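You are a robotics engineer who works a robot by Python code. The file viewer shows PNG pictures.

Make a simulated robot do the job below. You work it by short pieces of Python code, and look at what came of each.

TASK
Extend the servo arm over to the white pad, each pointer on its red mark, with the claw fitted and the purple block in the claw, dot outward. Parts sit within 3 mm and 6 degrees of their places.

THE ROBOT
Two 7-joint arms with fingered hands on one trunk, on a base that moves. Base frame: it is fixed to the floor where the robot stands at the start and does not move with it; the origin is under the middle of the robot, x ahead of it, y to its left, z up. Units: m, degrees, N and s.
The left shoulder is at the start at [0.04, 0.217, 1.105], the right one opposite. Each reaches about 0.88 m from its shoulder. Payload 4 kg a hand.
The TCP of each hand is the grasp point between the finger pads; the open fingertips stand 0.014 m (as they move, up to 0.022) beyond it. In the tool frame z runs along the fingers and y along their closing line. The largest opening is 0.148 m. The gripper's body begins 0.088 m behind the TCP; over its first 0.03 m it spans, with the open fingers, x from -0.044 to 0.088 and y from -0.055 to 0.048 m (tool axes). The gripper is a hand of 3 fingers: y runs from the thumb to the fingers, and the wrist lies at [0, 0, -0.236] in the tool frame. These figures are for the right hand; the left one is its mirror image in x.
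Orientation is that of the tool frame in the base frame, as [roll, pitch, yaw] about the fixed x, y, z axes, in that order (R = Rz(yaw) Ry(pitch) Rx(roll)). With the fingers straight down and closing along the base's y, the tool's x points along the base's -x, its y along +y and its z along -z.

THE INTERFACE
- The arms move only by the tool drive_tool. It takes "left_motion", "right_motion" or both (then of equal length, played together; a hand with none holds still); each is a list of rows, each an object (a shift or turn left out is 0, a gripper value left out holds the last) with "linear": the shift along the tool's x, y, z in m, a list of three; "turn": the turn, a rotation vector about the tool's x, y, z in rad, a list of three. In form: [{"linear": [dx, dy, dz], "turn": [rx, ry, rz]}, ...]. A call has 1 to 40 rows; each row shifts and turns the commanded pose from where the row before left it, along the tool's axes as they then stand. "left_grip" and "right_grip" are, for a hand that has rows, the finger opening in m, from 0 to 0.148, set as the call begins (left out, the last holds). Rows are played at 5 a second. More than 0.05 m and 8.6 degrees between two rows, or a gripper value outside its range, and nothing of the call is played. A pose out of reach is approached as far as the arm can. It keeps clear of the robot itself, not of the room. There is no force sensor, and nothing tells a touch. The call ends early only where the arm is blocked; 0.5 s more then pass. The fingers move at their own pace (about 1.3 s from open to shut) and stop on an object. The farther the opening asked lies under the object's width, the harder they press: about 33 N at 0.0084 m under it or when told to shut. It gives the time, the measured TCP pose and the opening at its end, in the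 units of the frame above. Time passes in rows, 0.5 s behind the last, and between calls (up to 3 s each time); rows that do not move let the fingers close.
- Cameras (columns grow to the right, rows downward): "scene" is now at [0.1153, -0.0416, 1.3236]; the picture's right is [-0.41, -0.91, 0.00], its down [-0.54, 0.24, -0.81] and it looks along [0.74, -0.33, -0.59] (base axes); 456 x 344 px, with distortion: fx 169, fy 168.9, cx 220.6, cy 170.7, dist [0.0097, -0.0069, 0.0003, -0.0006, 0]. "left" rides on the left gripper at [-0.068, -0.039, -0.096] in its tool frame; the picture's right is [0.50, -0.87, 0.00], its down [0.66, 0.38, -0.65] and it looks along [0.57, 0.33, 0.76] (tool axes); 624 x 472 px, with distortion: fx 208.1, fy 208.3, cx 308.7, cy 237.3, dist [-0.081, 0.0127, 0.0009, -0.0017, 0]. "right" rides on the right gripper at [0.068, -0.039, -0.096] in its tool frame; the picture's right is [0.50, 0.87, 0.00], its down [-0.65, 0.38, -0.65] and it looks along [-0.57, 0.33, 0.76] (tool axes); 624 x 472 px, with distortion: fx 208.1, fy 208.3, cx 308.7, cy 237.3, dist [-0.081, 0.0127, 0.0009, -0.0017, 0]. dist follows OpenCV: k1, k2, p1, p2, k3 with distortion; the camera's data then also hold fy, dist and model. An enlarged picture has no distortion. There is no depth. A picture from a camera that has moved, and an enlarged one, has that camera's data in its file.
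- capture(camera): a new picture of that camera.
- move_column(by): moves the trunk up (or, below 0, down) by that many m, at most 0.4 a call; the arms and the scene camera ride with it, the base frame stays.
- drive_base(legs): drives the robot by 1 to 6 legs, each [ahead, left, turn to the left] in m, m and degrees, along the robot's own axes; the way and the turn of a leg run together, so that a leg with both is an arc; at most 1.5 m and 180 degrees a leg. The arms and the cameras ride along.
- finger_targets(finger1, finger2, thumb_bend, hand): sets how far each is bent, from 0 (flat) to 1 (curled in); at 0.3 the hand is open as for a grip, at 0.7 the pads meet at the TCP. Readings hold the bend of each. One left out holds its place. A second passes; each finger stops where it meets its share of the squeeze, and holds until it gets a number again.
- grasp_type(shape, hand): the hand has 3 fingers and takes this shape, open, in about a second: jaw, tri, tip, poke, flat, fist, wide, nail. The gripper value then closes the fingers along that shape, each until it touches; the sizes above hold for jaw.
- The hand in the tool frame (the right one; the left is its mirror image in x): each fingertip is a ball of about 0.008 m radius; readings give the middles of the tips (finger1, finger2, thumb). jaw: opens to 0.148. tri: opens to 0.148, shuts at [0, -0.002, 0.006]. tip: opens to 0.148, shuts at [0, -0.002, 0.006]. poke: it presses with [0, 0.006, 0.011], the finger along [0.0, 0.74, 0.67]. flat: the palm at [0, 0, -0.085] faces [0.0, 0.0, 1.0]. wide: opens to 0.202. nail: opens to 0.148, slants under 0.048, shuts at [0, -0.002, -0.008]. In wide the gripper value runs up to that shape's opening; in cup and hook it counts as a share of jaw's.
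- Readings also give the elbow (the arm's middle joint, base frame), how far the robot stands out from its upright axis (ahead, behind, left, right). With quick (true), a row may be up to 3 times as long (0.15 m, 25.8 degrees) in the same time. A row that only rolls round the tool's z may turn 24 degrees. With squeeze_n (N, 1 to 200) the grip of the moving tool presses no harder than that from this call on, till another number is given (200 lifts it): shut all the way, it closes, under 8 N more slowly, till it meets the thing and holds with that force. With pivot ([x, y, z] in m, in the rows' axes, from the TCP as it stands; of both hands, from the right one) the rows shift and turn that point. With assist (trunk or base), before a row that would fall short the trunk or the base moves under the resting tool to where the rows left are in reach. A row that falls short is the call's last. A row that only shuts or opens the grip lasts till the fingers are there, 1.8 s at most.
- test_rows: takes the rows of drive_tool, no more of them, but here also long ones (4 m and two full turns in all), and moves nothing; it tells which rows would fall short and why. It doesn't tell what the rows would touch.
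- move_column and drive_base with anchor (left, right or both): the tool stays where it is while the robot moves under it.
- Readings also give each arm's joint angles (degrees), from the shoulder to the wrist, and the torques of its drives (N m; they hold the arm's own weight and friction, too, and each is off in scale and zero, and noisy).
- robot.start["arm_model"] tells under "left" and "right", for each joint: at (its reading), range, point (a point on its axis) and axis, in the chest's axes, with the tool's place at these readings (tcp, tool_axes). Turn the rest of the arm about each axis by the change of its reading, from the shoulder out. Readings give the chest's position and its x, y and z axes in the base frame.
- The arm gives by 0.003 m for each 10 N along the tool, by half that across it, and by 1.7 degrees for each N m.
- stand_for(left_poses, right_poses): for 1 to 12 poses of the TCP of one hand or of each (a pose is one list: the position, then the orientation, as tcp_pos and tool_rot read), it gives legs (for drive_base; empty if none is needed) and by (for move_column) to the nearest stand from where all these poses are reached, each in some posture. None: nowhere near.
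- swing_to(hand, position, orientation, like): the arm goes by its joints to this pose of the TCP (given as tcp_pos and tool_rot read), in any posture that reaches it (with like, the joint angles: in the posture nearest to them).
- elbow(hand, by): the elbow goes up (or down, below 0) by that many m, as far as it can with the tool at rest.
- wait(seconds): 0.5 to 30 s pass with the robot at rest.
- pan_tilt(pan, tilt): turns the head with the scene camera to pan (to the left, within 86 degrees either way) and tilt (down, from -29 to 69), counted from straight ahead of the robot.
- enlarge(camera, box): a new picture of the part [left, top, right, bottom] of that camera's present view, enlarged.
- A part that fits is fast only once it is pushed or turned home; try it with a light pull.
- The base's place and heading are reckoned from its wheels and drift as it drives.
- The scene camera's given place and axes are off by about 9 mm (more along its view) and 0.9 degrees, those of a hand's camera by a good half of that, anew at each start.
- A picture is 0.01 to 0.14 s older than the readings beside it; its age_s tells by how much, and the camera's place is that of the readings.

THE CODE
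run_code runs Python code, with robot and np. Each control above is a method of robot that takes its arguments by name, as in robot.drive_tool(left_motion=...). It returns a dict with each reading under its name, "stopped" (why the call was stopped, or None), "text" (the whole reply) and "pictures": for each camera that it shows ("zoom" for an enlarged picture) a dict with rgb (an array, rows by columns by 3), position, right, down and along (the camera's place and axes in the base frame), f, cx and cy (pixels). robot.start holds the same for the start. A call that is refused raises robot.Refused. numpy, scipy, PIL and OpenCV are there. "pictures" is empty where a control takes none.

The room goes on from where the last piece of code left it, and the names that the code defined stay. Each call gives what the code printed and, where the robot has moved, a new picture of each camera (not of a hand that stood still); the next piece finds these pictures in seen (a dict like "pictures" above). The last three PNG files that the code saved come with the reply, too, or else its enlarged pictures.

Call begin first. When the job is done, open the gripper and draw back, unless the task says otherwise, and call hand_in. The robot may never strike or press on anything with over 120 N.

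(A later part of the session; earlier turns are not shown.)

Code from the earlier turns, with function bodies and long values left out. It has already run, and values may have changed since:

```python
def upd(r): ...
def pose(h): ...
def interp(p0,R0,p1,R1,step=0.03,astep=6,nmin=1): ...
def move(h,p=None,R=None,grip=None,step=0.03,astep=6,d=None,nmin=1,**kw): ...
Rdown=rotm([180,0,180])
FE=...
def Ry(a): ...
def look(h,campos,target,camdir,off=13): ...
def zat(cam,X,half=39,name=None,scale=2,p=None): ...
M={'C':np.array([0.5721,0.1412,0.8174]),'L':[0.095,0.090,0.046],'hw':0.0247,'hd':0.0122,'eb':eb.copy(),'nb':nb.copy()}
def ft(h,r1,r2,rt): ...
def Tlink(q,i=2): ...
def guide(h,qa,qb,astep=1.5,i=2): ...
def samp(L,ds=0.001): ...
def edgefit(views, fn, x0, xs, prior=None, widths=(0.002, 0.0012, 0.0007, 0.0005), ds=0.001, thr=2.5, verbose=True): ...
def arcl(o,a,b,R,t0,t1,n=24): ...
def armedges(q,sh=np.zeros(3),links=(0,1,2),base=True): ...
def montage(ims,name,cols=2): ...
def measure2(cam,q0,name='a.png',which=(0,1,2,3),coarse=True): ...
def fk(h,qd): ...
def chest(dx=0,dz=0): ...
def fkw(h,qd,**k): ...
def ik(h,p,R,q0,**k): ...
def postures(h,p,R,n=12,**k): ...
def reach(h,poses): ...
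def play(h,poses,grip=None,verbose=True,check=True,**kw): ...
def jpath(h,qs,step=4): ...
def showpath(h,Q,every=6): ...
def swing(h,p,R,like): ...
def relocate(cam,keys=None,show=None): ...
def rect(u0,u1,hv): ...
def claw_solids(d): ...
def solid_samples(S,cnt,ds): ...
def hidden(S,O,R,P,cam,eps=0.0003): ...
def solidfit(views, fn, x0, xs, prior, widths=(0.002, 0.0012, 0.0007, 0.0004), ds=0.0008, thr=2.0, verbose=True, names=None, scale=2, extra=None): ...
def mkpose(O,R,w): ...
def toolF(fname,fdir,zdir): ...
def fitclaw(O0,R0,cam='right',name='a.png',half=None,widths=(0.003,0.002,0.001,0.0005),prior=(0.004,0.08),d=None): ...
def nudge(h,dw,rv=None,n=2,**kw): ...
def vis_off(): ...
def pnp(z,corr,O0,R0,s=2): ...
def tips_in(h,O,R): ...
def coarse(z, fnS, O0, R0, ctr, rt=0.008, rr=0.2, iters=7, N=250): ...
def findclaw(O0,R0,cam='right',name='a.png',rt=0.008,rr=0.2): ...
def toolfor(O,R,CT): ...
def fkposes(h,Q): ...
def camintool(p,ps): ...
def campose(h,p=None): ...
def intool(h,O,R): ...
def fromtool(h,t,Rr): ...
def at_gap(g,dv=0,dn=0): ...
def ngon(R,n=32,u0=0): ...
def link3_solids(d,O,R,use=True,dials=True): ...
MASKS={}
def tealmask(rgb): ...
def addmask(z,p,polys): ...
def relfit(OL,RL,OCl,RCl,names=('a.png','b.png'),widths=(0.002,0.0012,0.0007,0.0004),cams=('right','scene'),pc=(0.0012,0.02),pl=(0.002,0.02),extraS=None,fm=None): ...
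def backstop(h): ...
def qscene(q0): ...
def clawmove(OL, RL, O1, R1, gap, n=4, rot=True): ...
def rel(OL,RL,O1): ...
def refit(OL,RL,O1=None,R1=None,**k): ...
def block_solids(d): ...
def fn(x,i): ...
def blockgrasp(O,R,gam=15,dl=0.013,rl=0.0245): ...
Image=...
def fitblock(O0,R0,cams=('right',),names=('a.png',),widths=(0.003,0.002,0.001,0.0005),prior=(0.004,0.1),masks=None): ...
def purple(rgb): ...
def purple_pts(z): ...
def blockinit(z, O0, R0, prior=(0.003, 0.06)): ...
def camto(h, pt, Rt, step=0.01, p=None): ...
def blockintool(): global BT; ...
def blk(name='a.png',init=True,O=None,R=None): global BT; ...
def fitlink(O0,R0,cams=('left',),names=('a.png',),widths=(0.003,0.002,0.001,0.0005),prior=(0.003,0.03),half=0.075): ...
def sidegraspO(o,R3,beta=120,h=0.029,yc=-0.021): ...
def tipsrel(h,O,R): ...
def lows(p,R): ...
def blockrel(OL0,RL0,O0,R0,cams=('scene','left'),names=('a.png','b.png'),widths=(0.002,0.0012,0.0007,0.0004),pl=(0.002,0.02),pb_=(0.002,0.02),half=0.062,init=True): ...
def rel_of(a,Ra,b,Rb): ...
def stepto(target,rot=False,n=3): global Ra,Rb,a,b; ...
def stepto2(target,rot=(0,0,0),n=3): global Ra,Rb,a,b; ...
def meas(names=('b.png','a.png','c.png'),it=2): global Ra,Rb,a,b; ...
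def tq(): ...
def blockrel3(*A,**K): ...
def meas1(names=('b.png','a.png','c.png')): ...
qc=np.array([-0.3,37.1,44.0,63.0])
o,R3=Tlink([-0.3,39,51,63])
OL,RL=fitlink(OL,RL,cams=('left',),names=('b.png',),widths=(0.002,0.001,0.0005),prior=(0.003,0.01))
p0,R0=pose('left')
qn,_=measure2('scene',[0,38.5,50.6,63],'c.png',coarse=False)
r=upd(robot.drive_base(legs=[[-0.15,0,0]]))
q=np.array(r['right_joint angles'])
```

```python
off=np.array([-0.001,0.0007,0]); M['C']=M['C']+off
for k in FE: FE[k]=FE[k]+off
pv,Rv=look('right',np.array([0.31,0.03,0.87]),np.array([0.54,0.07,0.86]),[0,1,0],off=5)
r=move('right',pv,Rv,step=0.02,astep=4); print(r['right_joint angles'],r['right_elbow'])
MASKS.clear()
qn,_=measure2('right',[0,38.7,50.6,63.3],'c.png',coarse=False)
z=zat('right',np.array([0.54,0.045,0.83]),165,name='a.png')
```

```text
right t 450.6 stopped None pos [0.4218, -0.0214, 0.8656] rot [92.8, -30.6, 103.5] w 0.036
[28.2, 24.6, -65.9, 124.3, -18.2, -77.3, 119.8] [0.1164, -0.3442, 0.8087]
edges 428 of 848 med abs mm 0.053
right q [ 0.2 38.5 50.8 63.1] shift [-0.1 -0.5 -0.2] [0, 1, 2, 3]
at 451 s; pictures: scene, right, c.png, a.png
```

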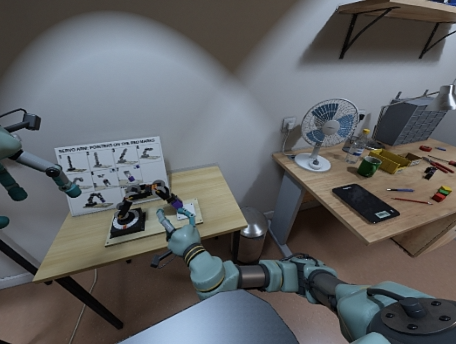

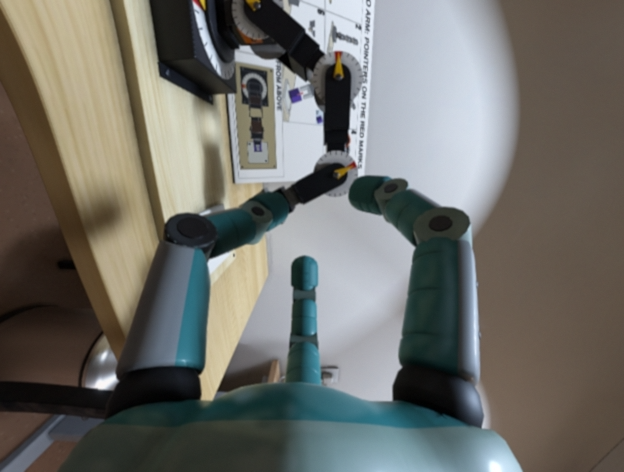

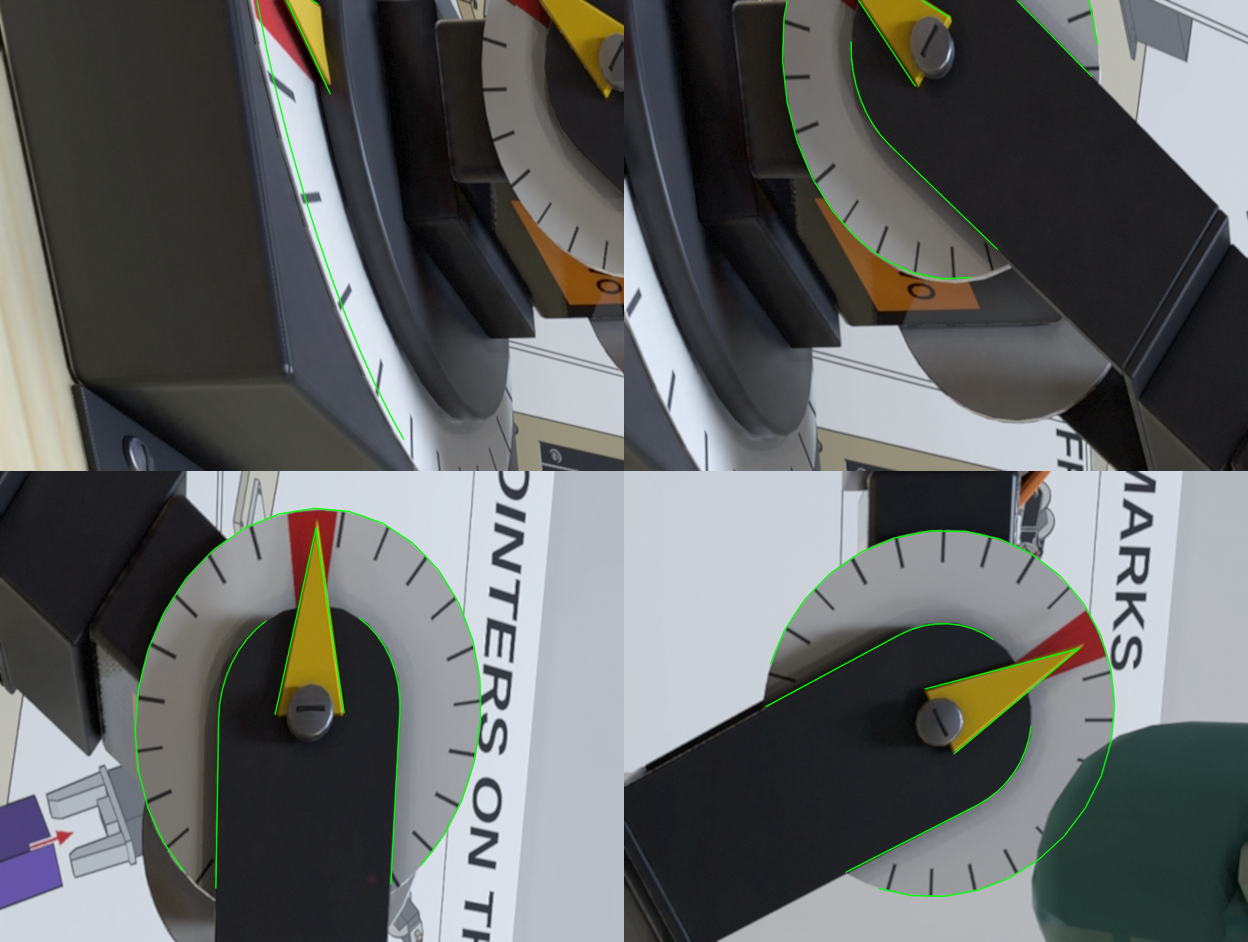

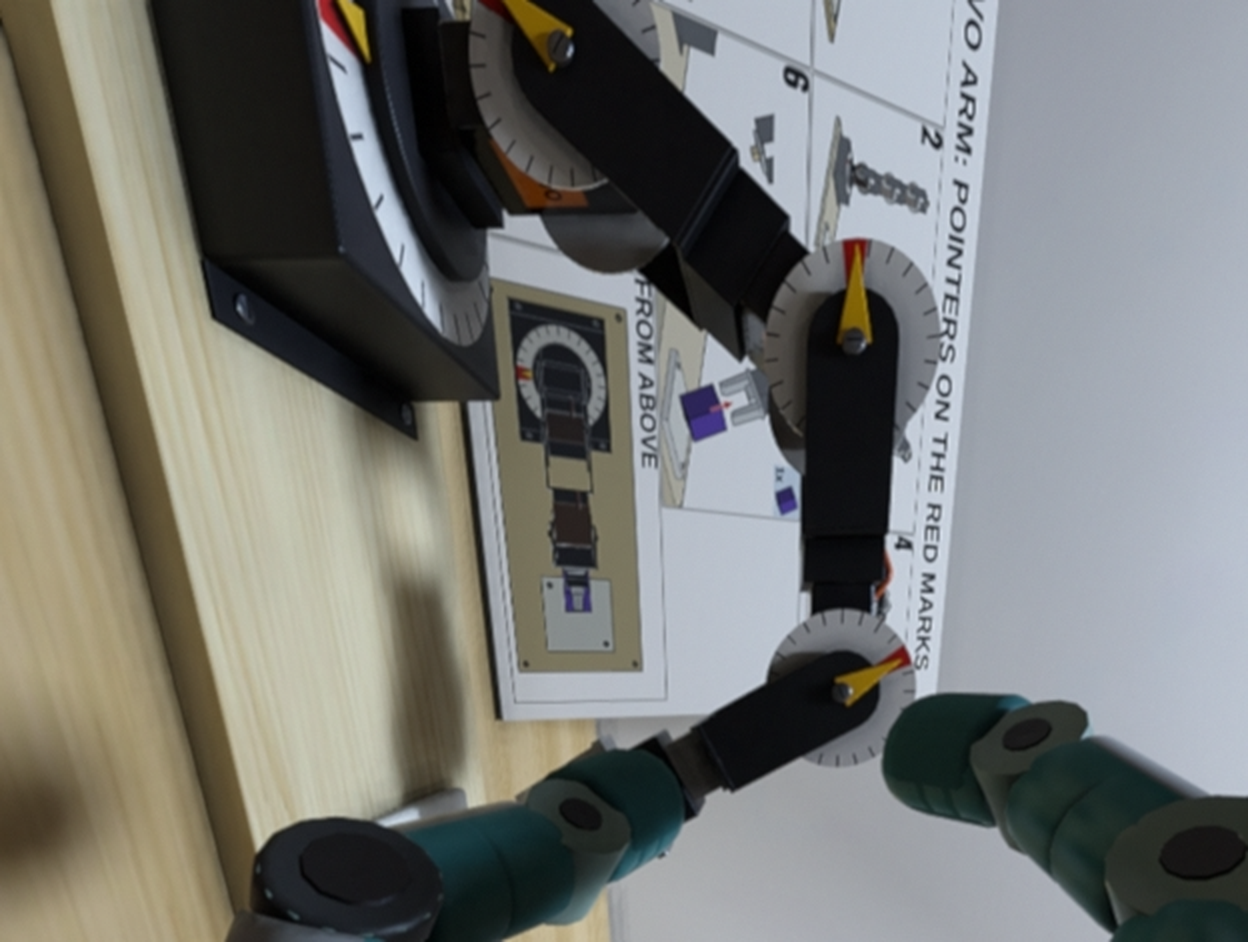

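```python
r=move('right',d=[0.0,0.10,-0.03],step=0.02); print(r['right_joint angles'],r['right_elbow'])
MASKS.clear()
qn,_=measure2('right',qn,'c.png',coarse=False,which=(0,1,2))
```

```text
right t 452.2 stopped None pos [0.422, 0.078, 0.836] rot [92.8, -30.6, 103.5] w 0.036
[28.1, 9.5, -70.5, 109.4, -26.0, -78.0, 122.0] [0.1226, -0.2481, 0.786]
edges 328 of 614 med abs mm 0.056
right q [ 0.1 38.6 52.  63.1] shift [-0.2 -1.2  1. ] [0, 1, 2]
at 452 s; pictures: scene, right, c.png
```

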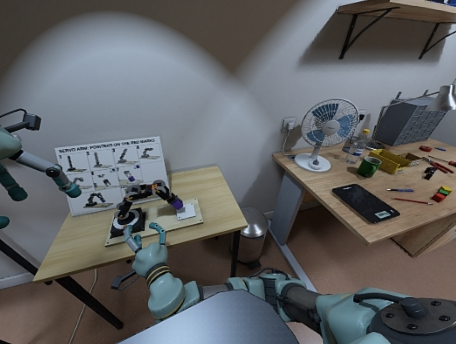

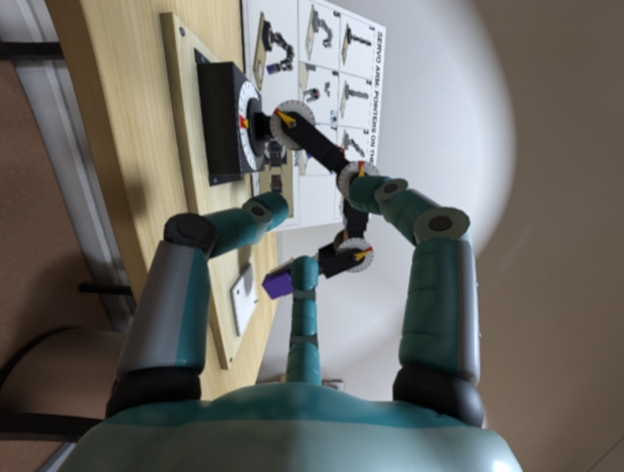

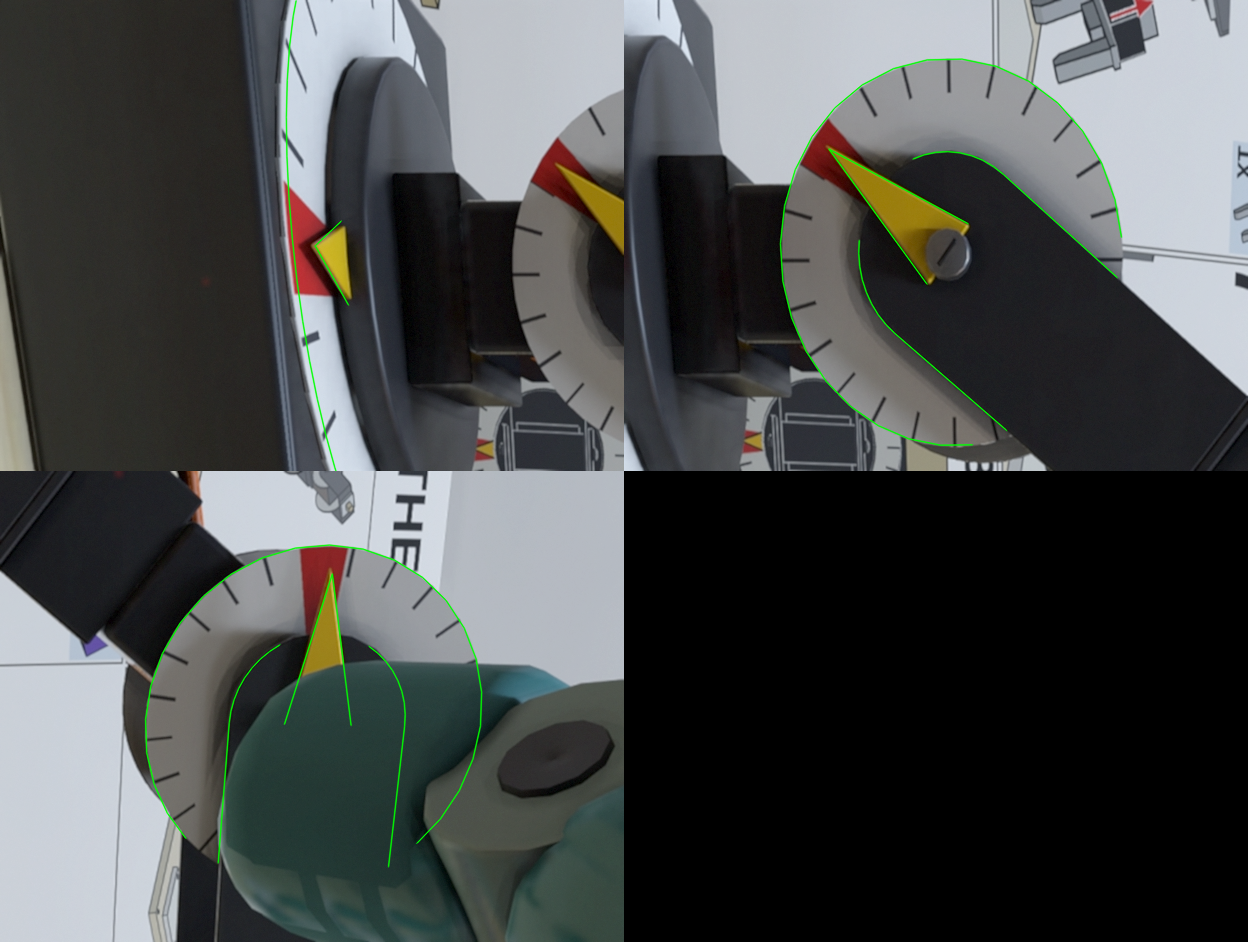

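```python
r=move('right',d=[-0.01,-0.12,0.04],step=0.025)
r=move('right',d=[-0.01,-0.20,0.08],step=0.025); print(r['right_joint angles'],r['right_elbow'])
r=upd(robot.grasp_type(shape='jaw',hand='right')); r=upd(robot.grasp_type(shape='jaw',hand='left')); print(r['left_width'],r['right_width'],r['left_tcp_pos'],r['right_tcp_pos'])
MASKS.clear()
q1,_=measure2('scene',[0,38.3,50.8,63.3],None,coarse=False)
z1=zat('scene',np.array([0.56,0.03,0.81]),48)
r=upd(robot.wait(seconds=20))
q2,_=measure2('scene',[0,38.3,50.8,63.3],None,coarse=False)
z2=zat('scene',np.array([0.56,0.03,0.81]),48,name='a.png')
Image.fromarray(np.clip(np.abs(z1['rgb'].astype(int)-z2['rgb'].astype(int))*4,0,255).astype(np.uint8)).save('b.png')
z=zat('scene',np.array([0.62,0.05,0.82]),85,name='c.png')
```

```text
right t 453.8 stopped None pos [0.4118, -0.0445, 0.8749] rot [92.9, -30.7, 103.6] w 0.036
right t 456.1 stopped None pos [0.3994, -0.2427, 0.9531] rot [92.8, -30.7, 103.6] w 0.036
[25.0, 67.6, -49.1, 141.9, -8.4, -59.2, 130.9] [0.0284, -0.5478, 0.9665]
0.1452 0.1472 [0.3469, 0.2045, 1.1016] [0.3996, -0.243, 0.9532]
edges 699 of 848 med abs mm 0.176
scene q [-0.1 37.9 50.7 62.7] shift [-0.7 -1.2  1.4] [0, 1, 2, 3]
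edges 677 of 848 med abs mm 0.161
scene q [-0.  37.9 50.6 62.1] shift [-0.7 -1.1  1.3] [0, 1, 2, 3]
at 478 s; pictures: scene, right, left, a.png, b.png, c.png
```

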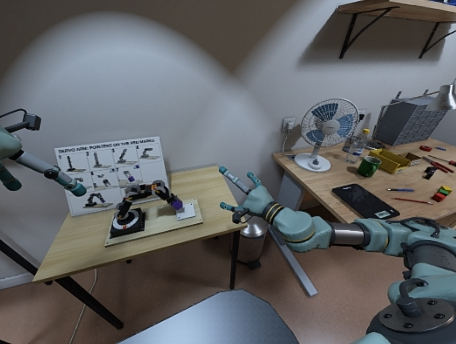

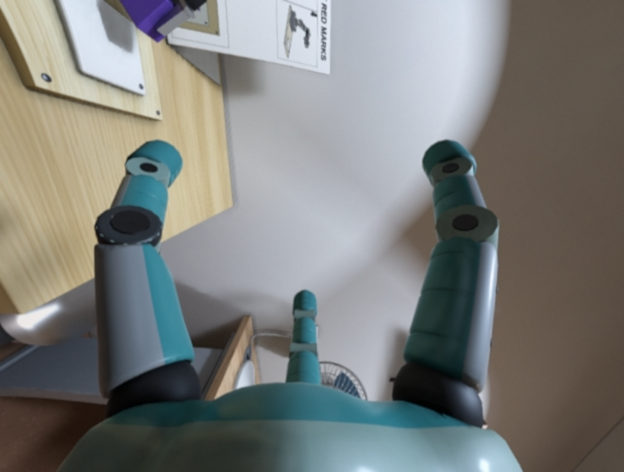

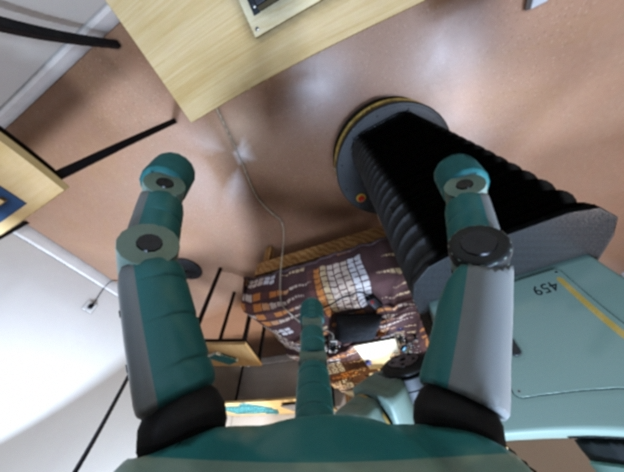

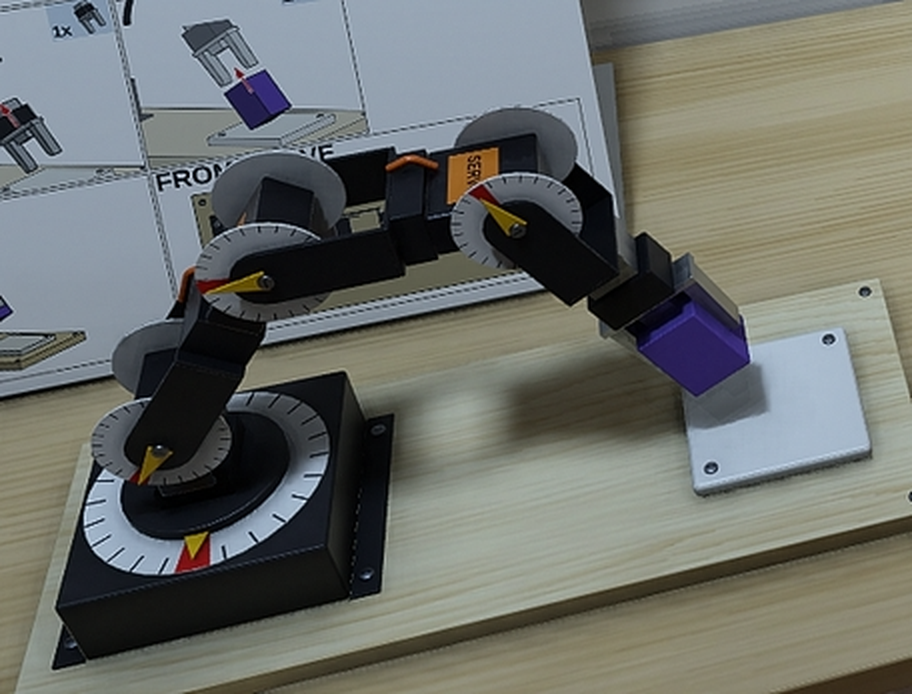

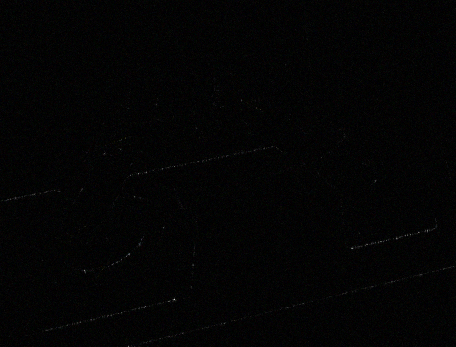

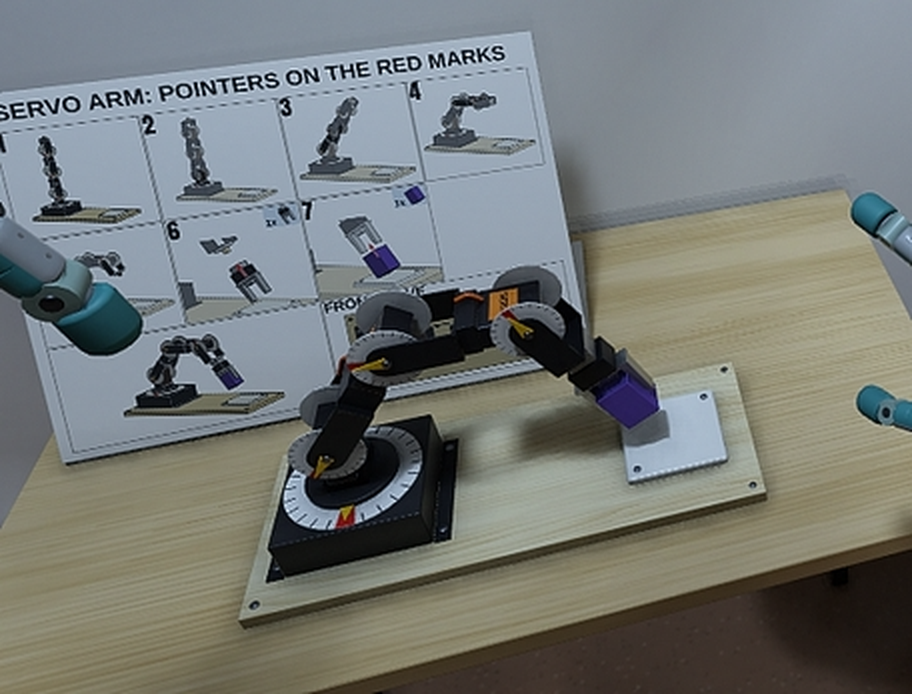

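Request:
hand_in()

```text
Handed in.
```

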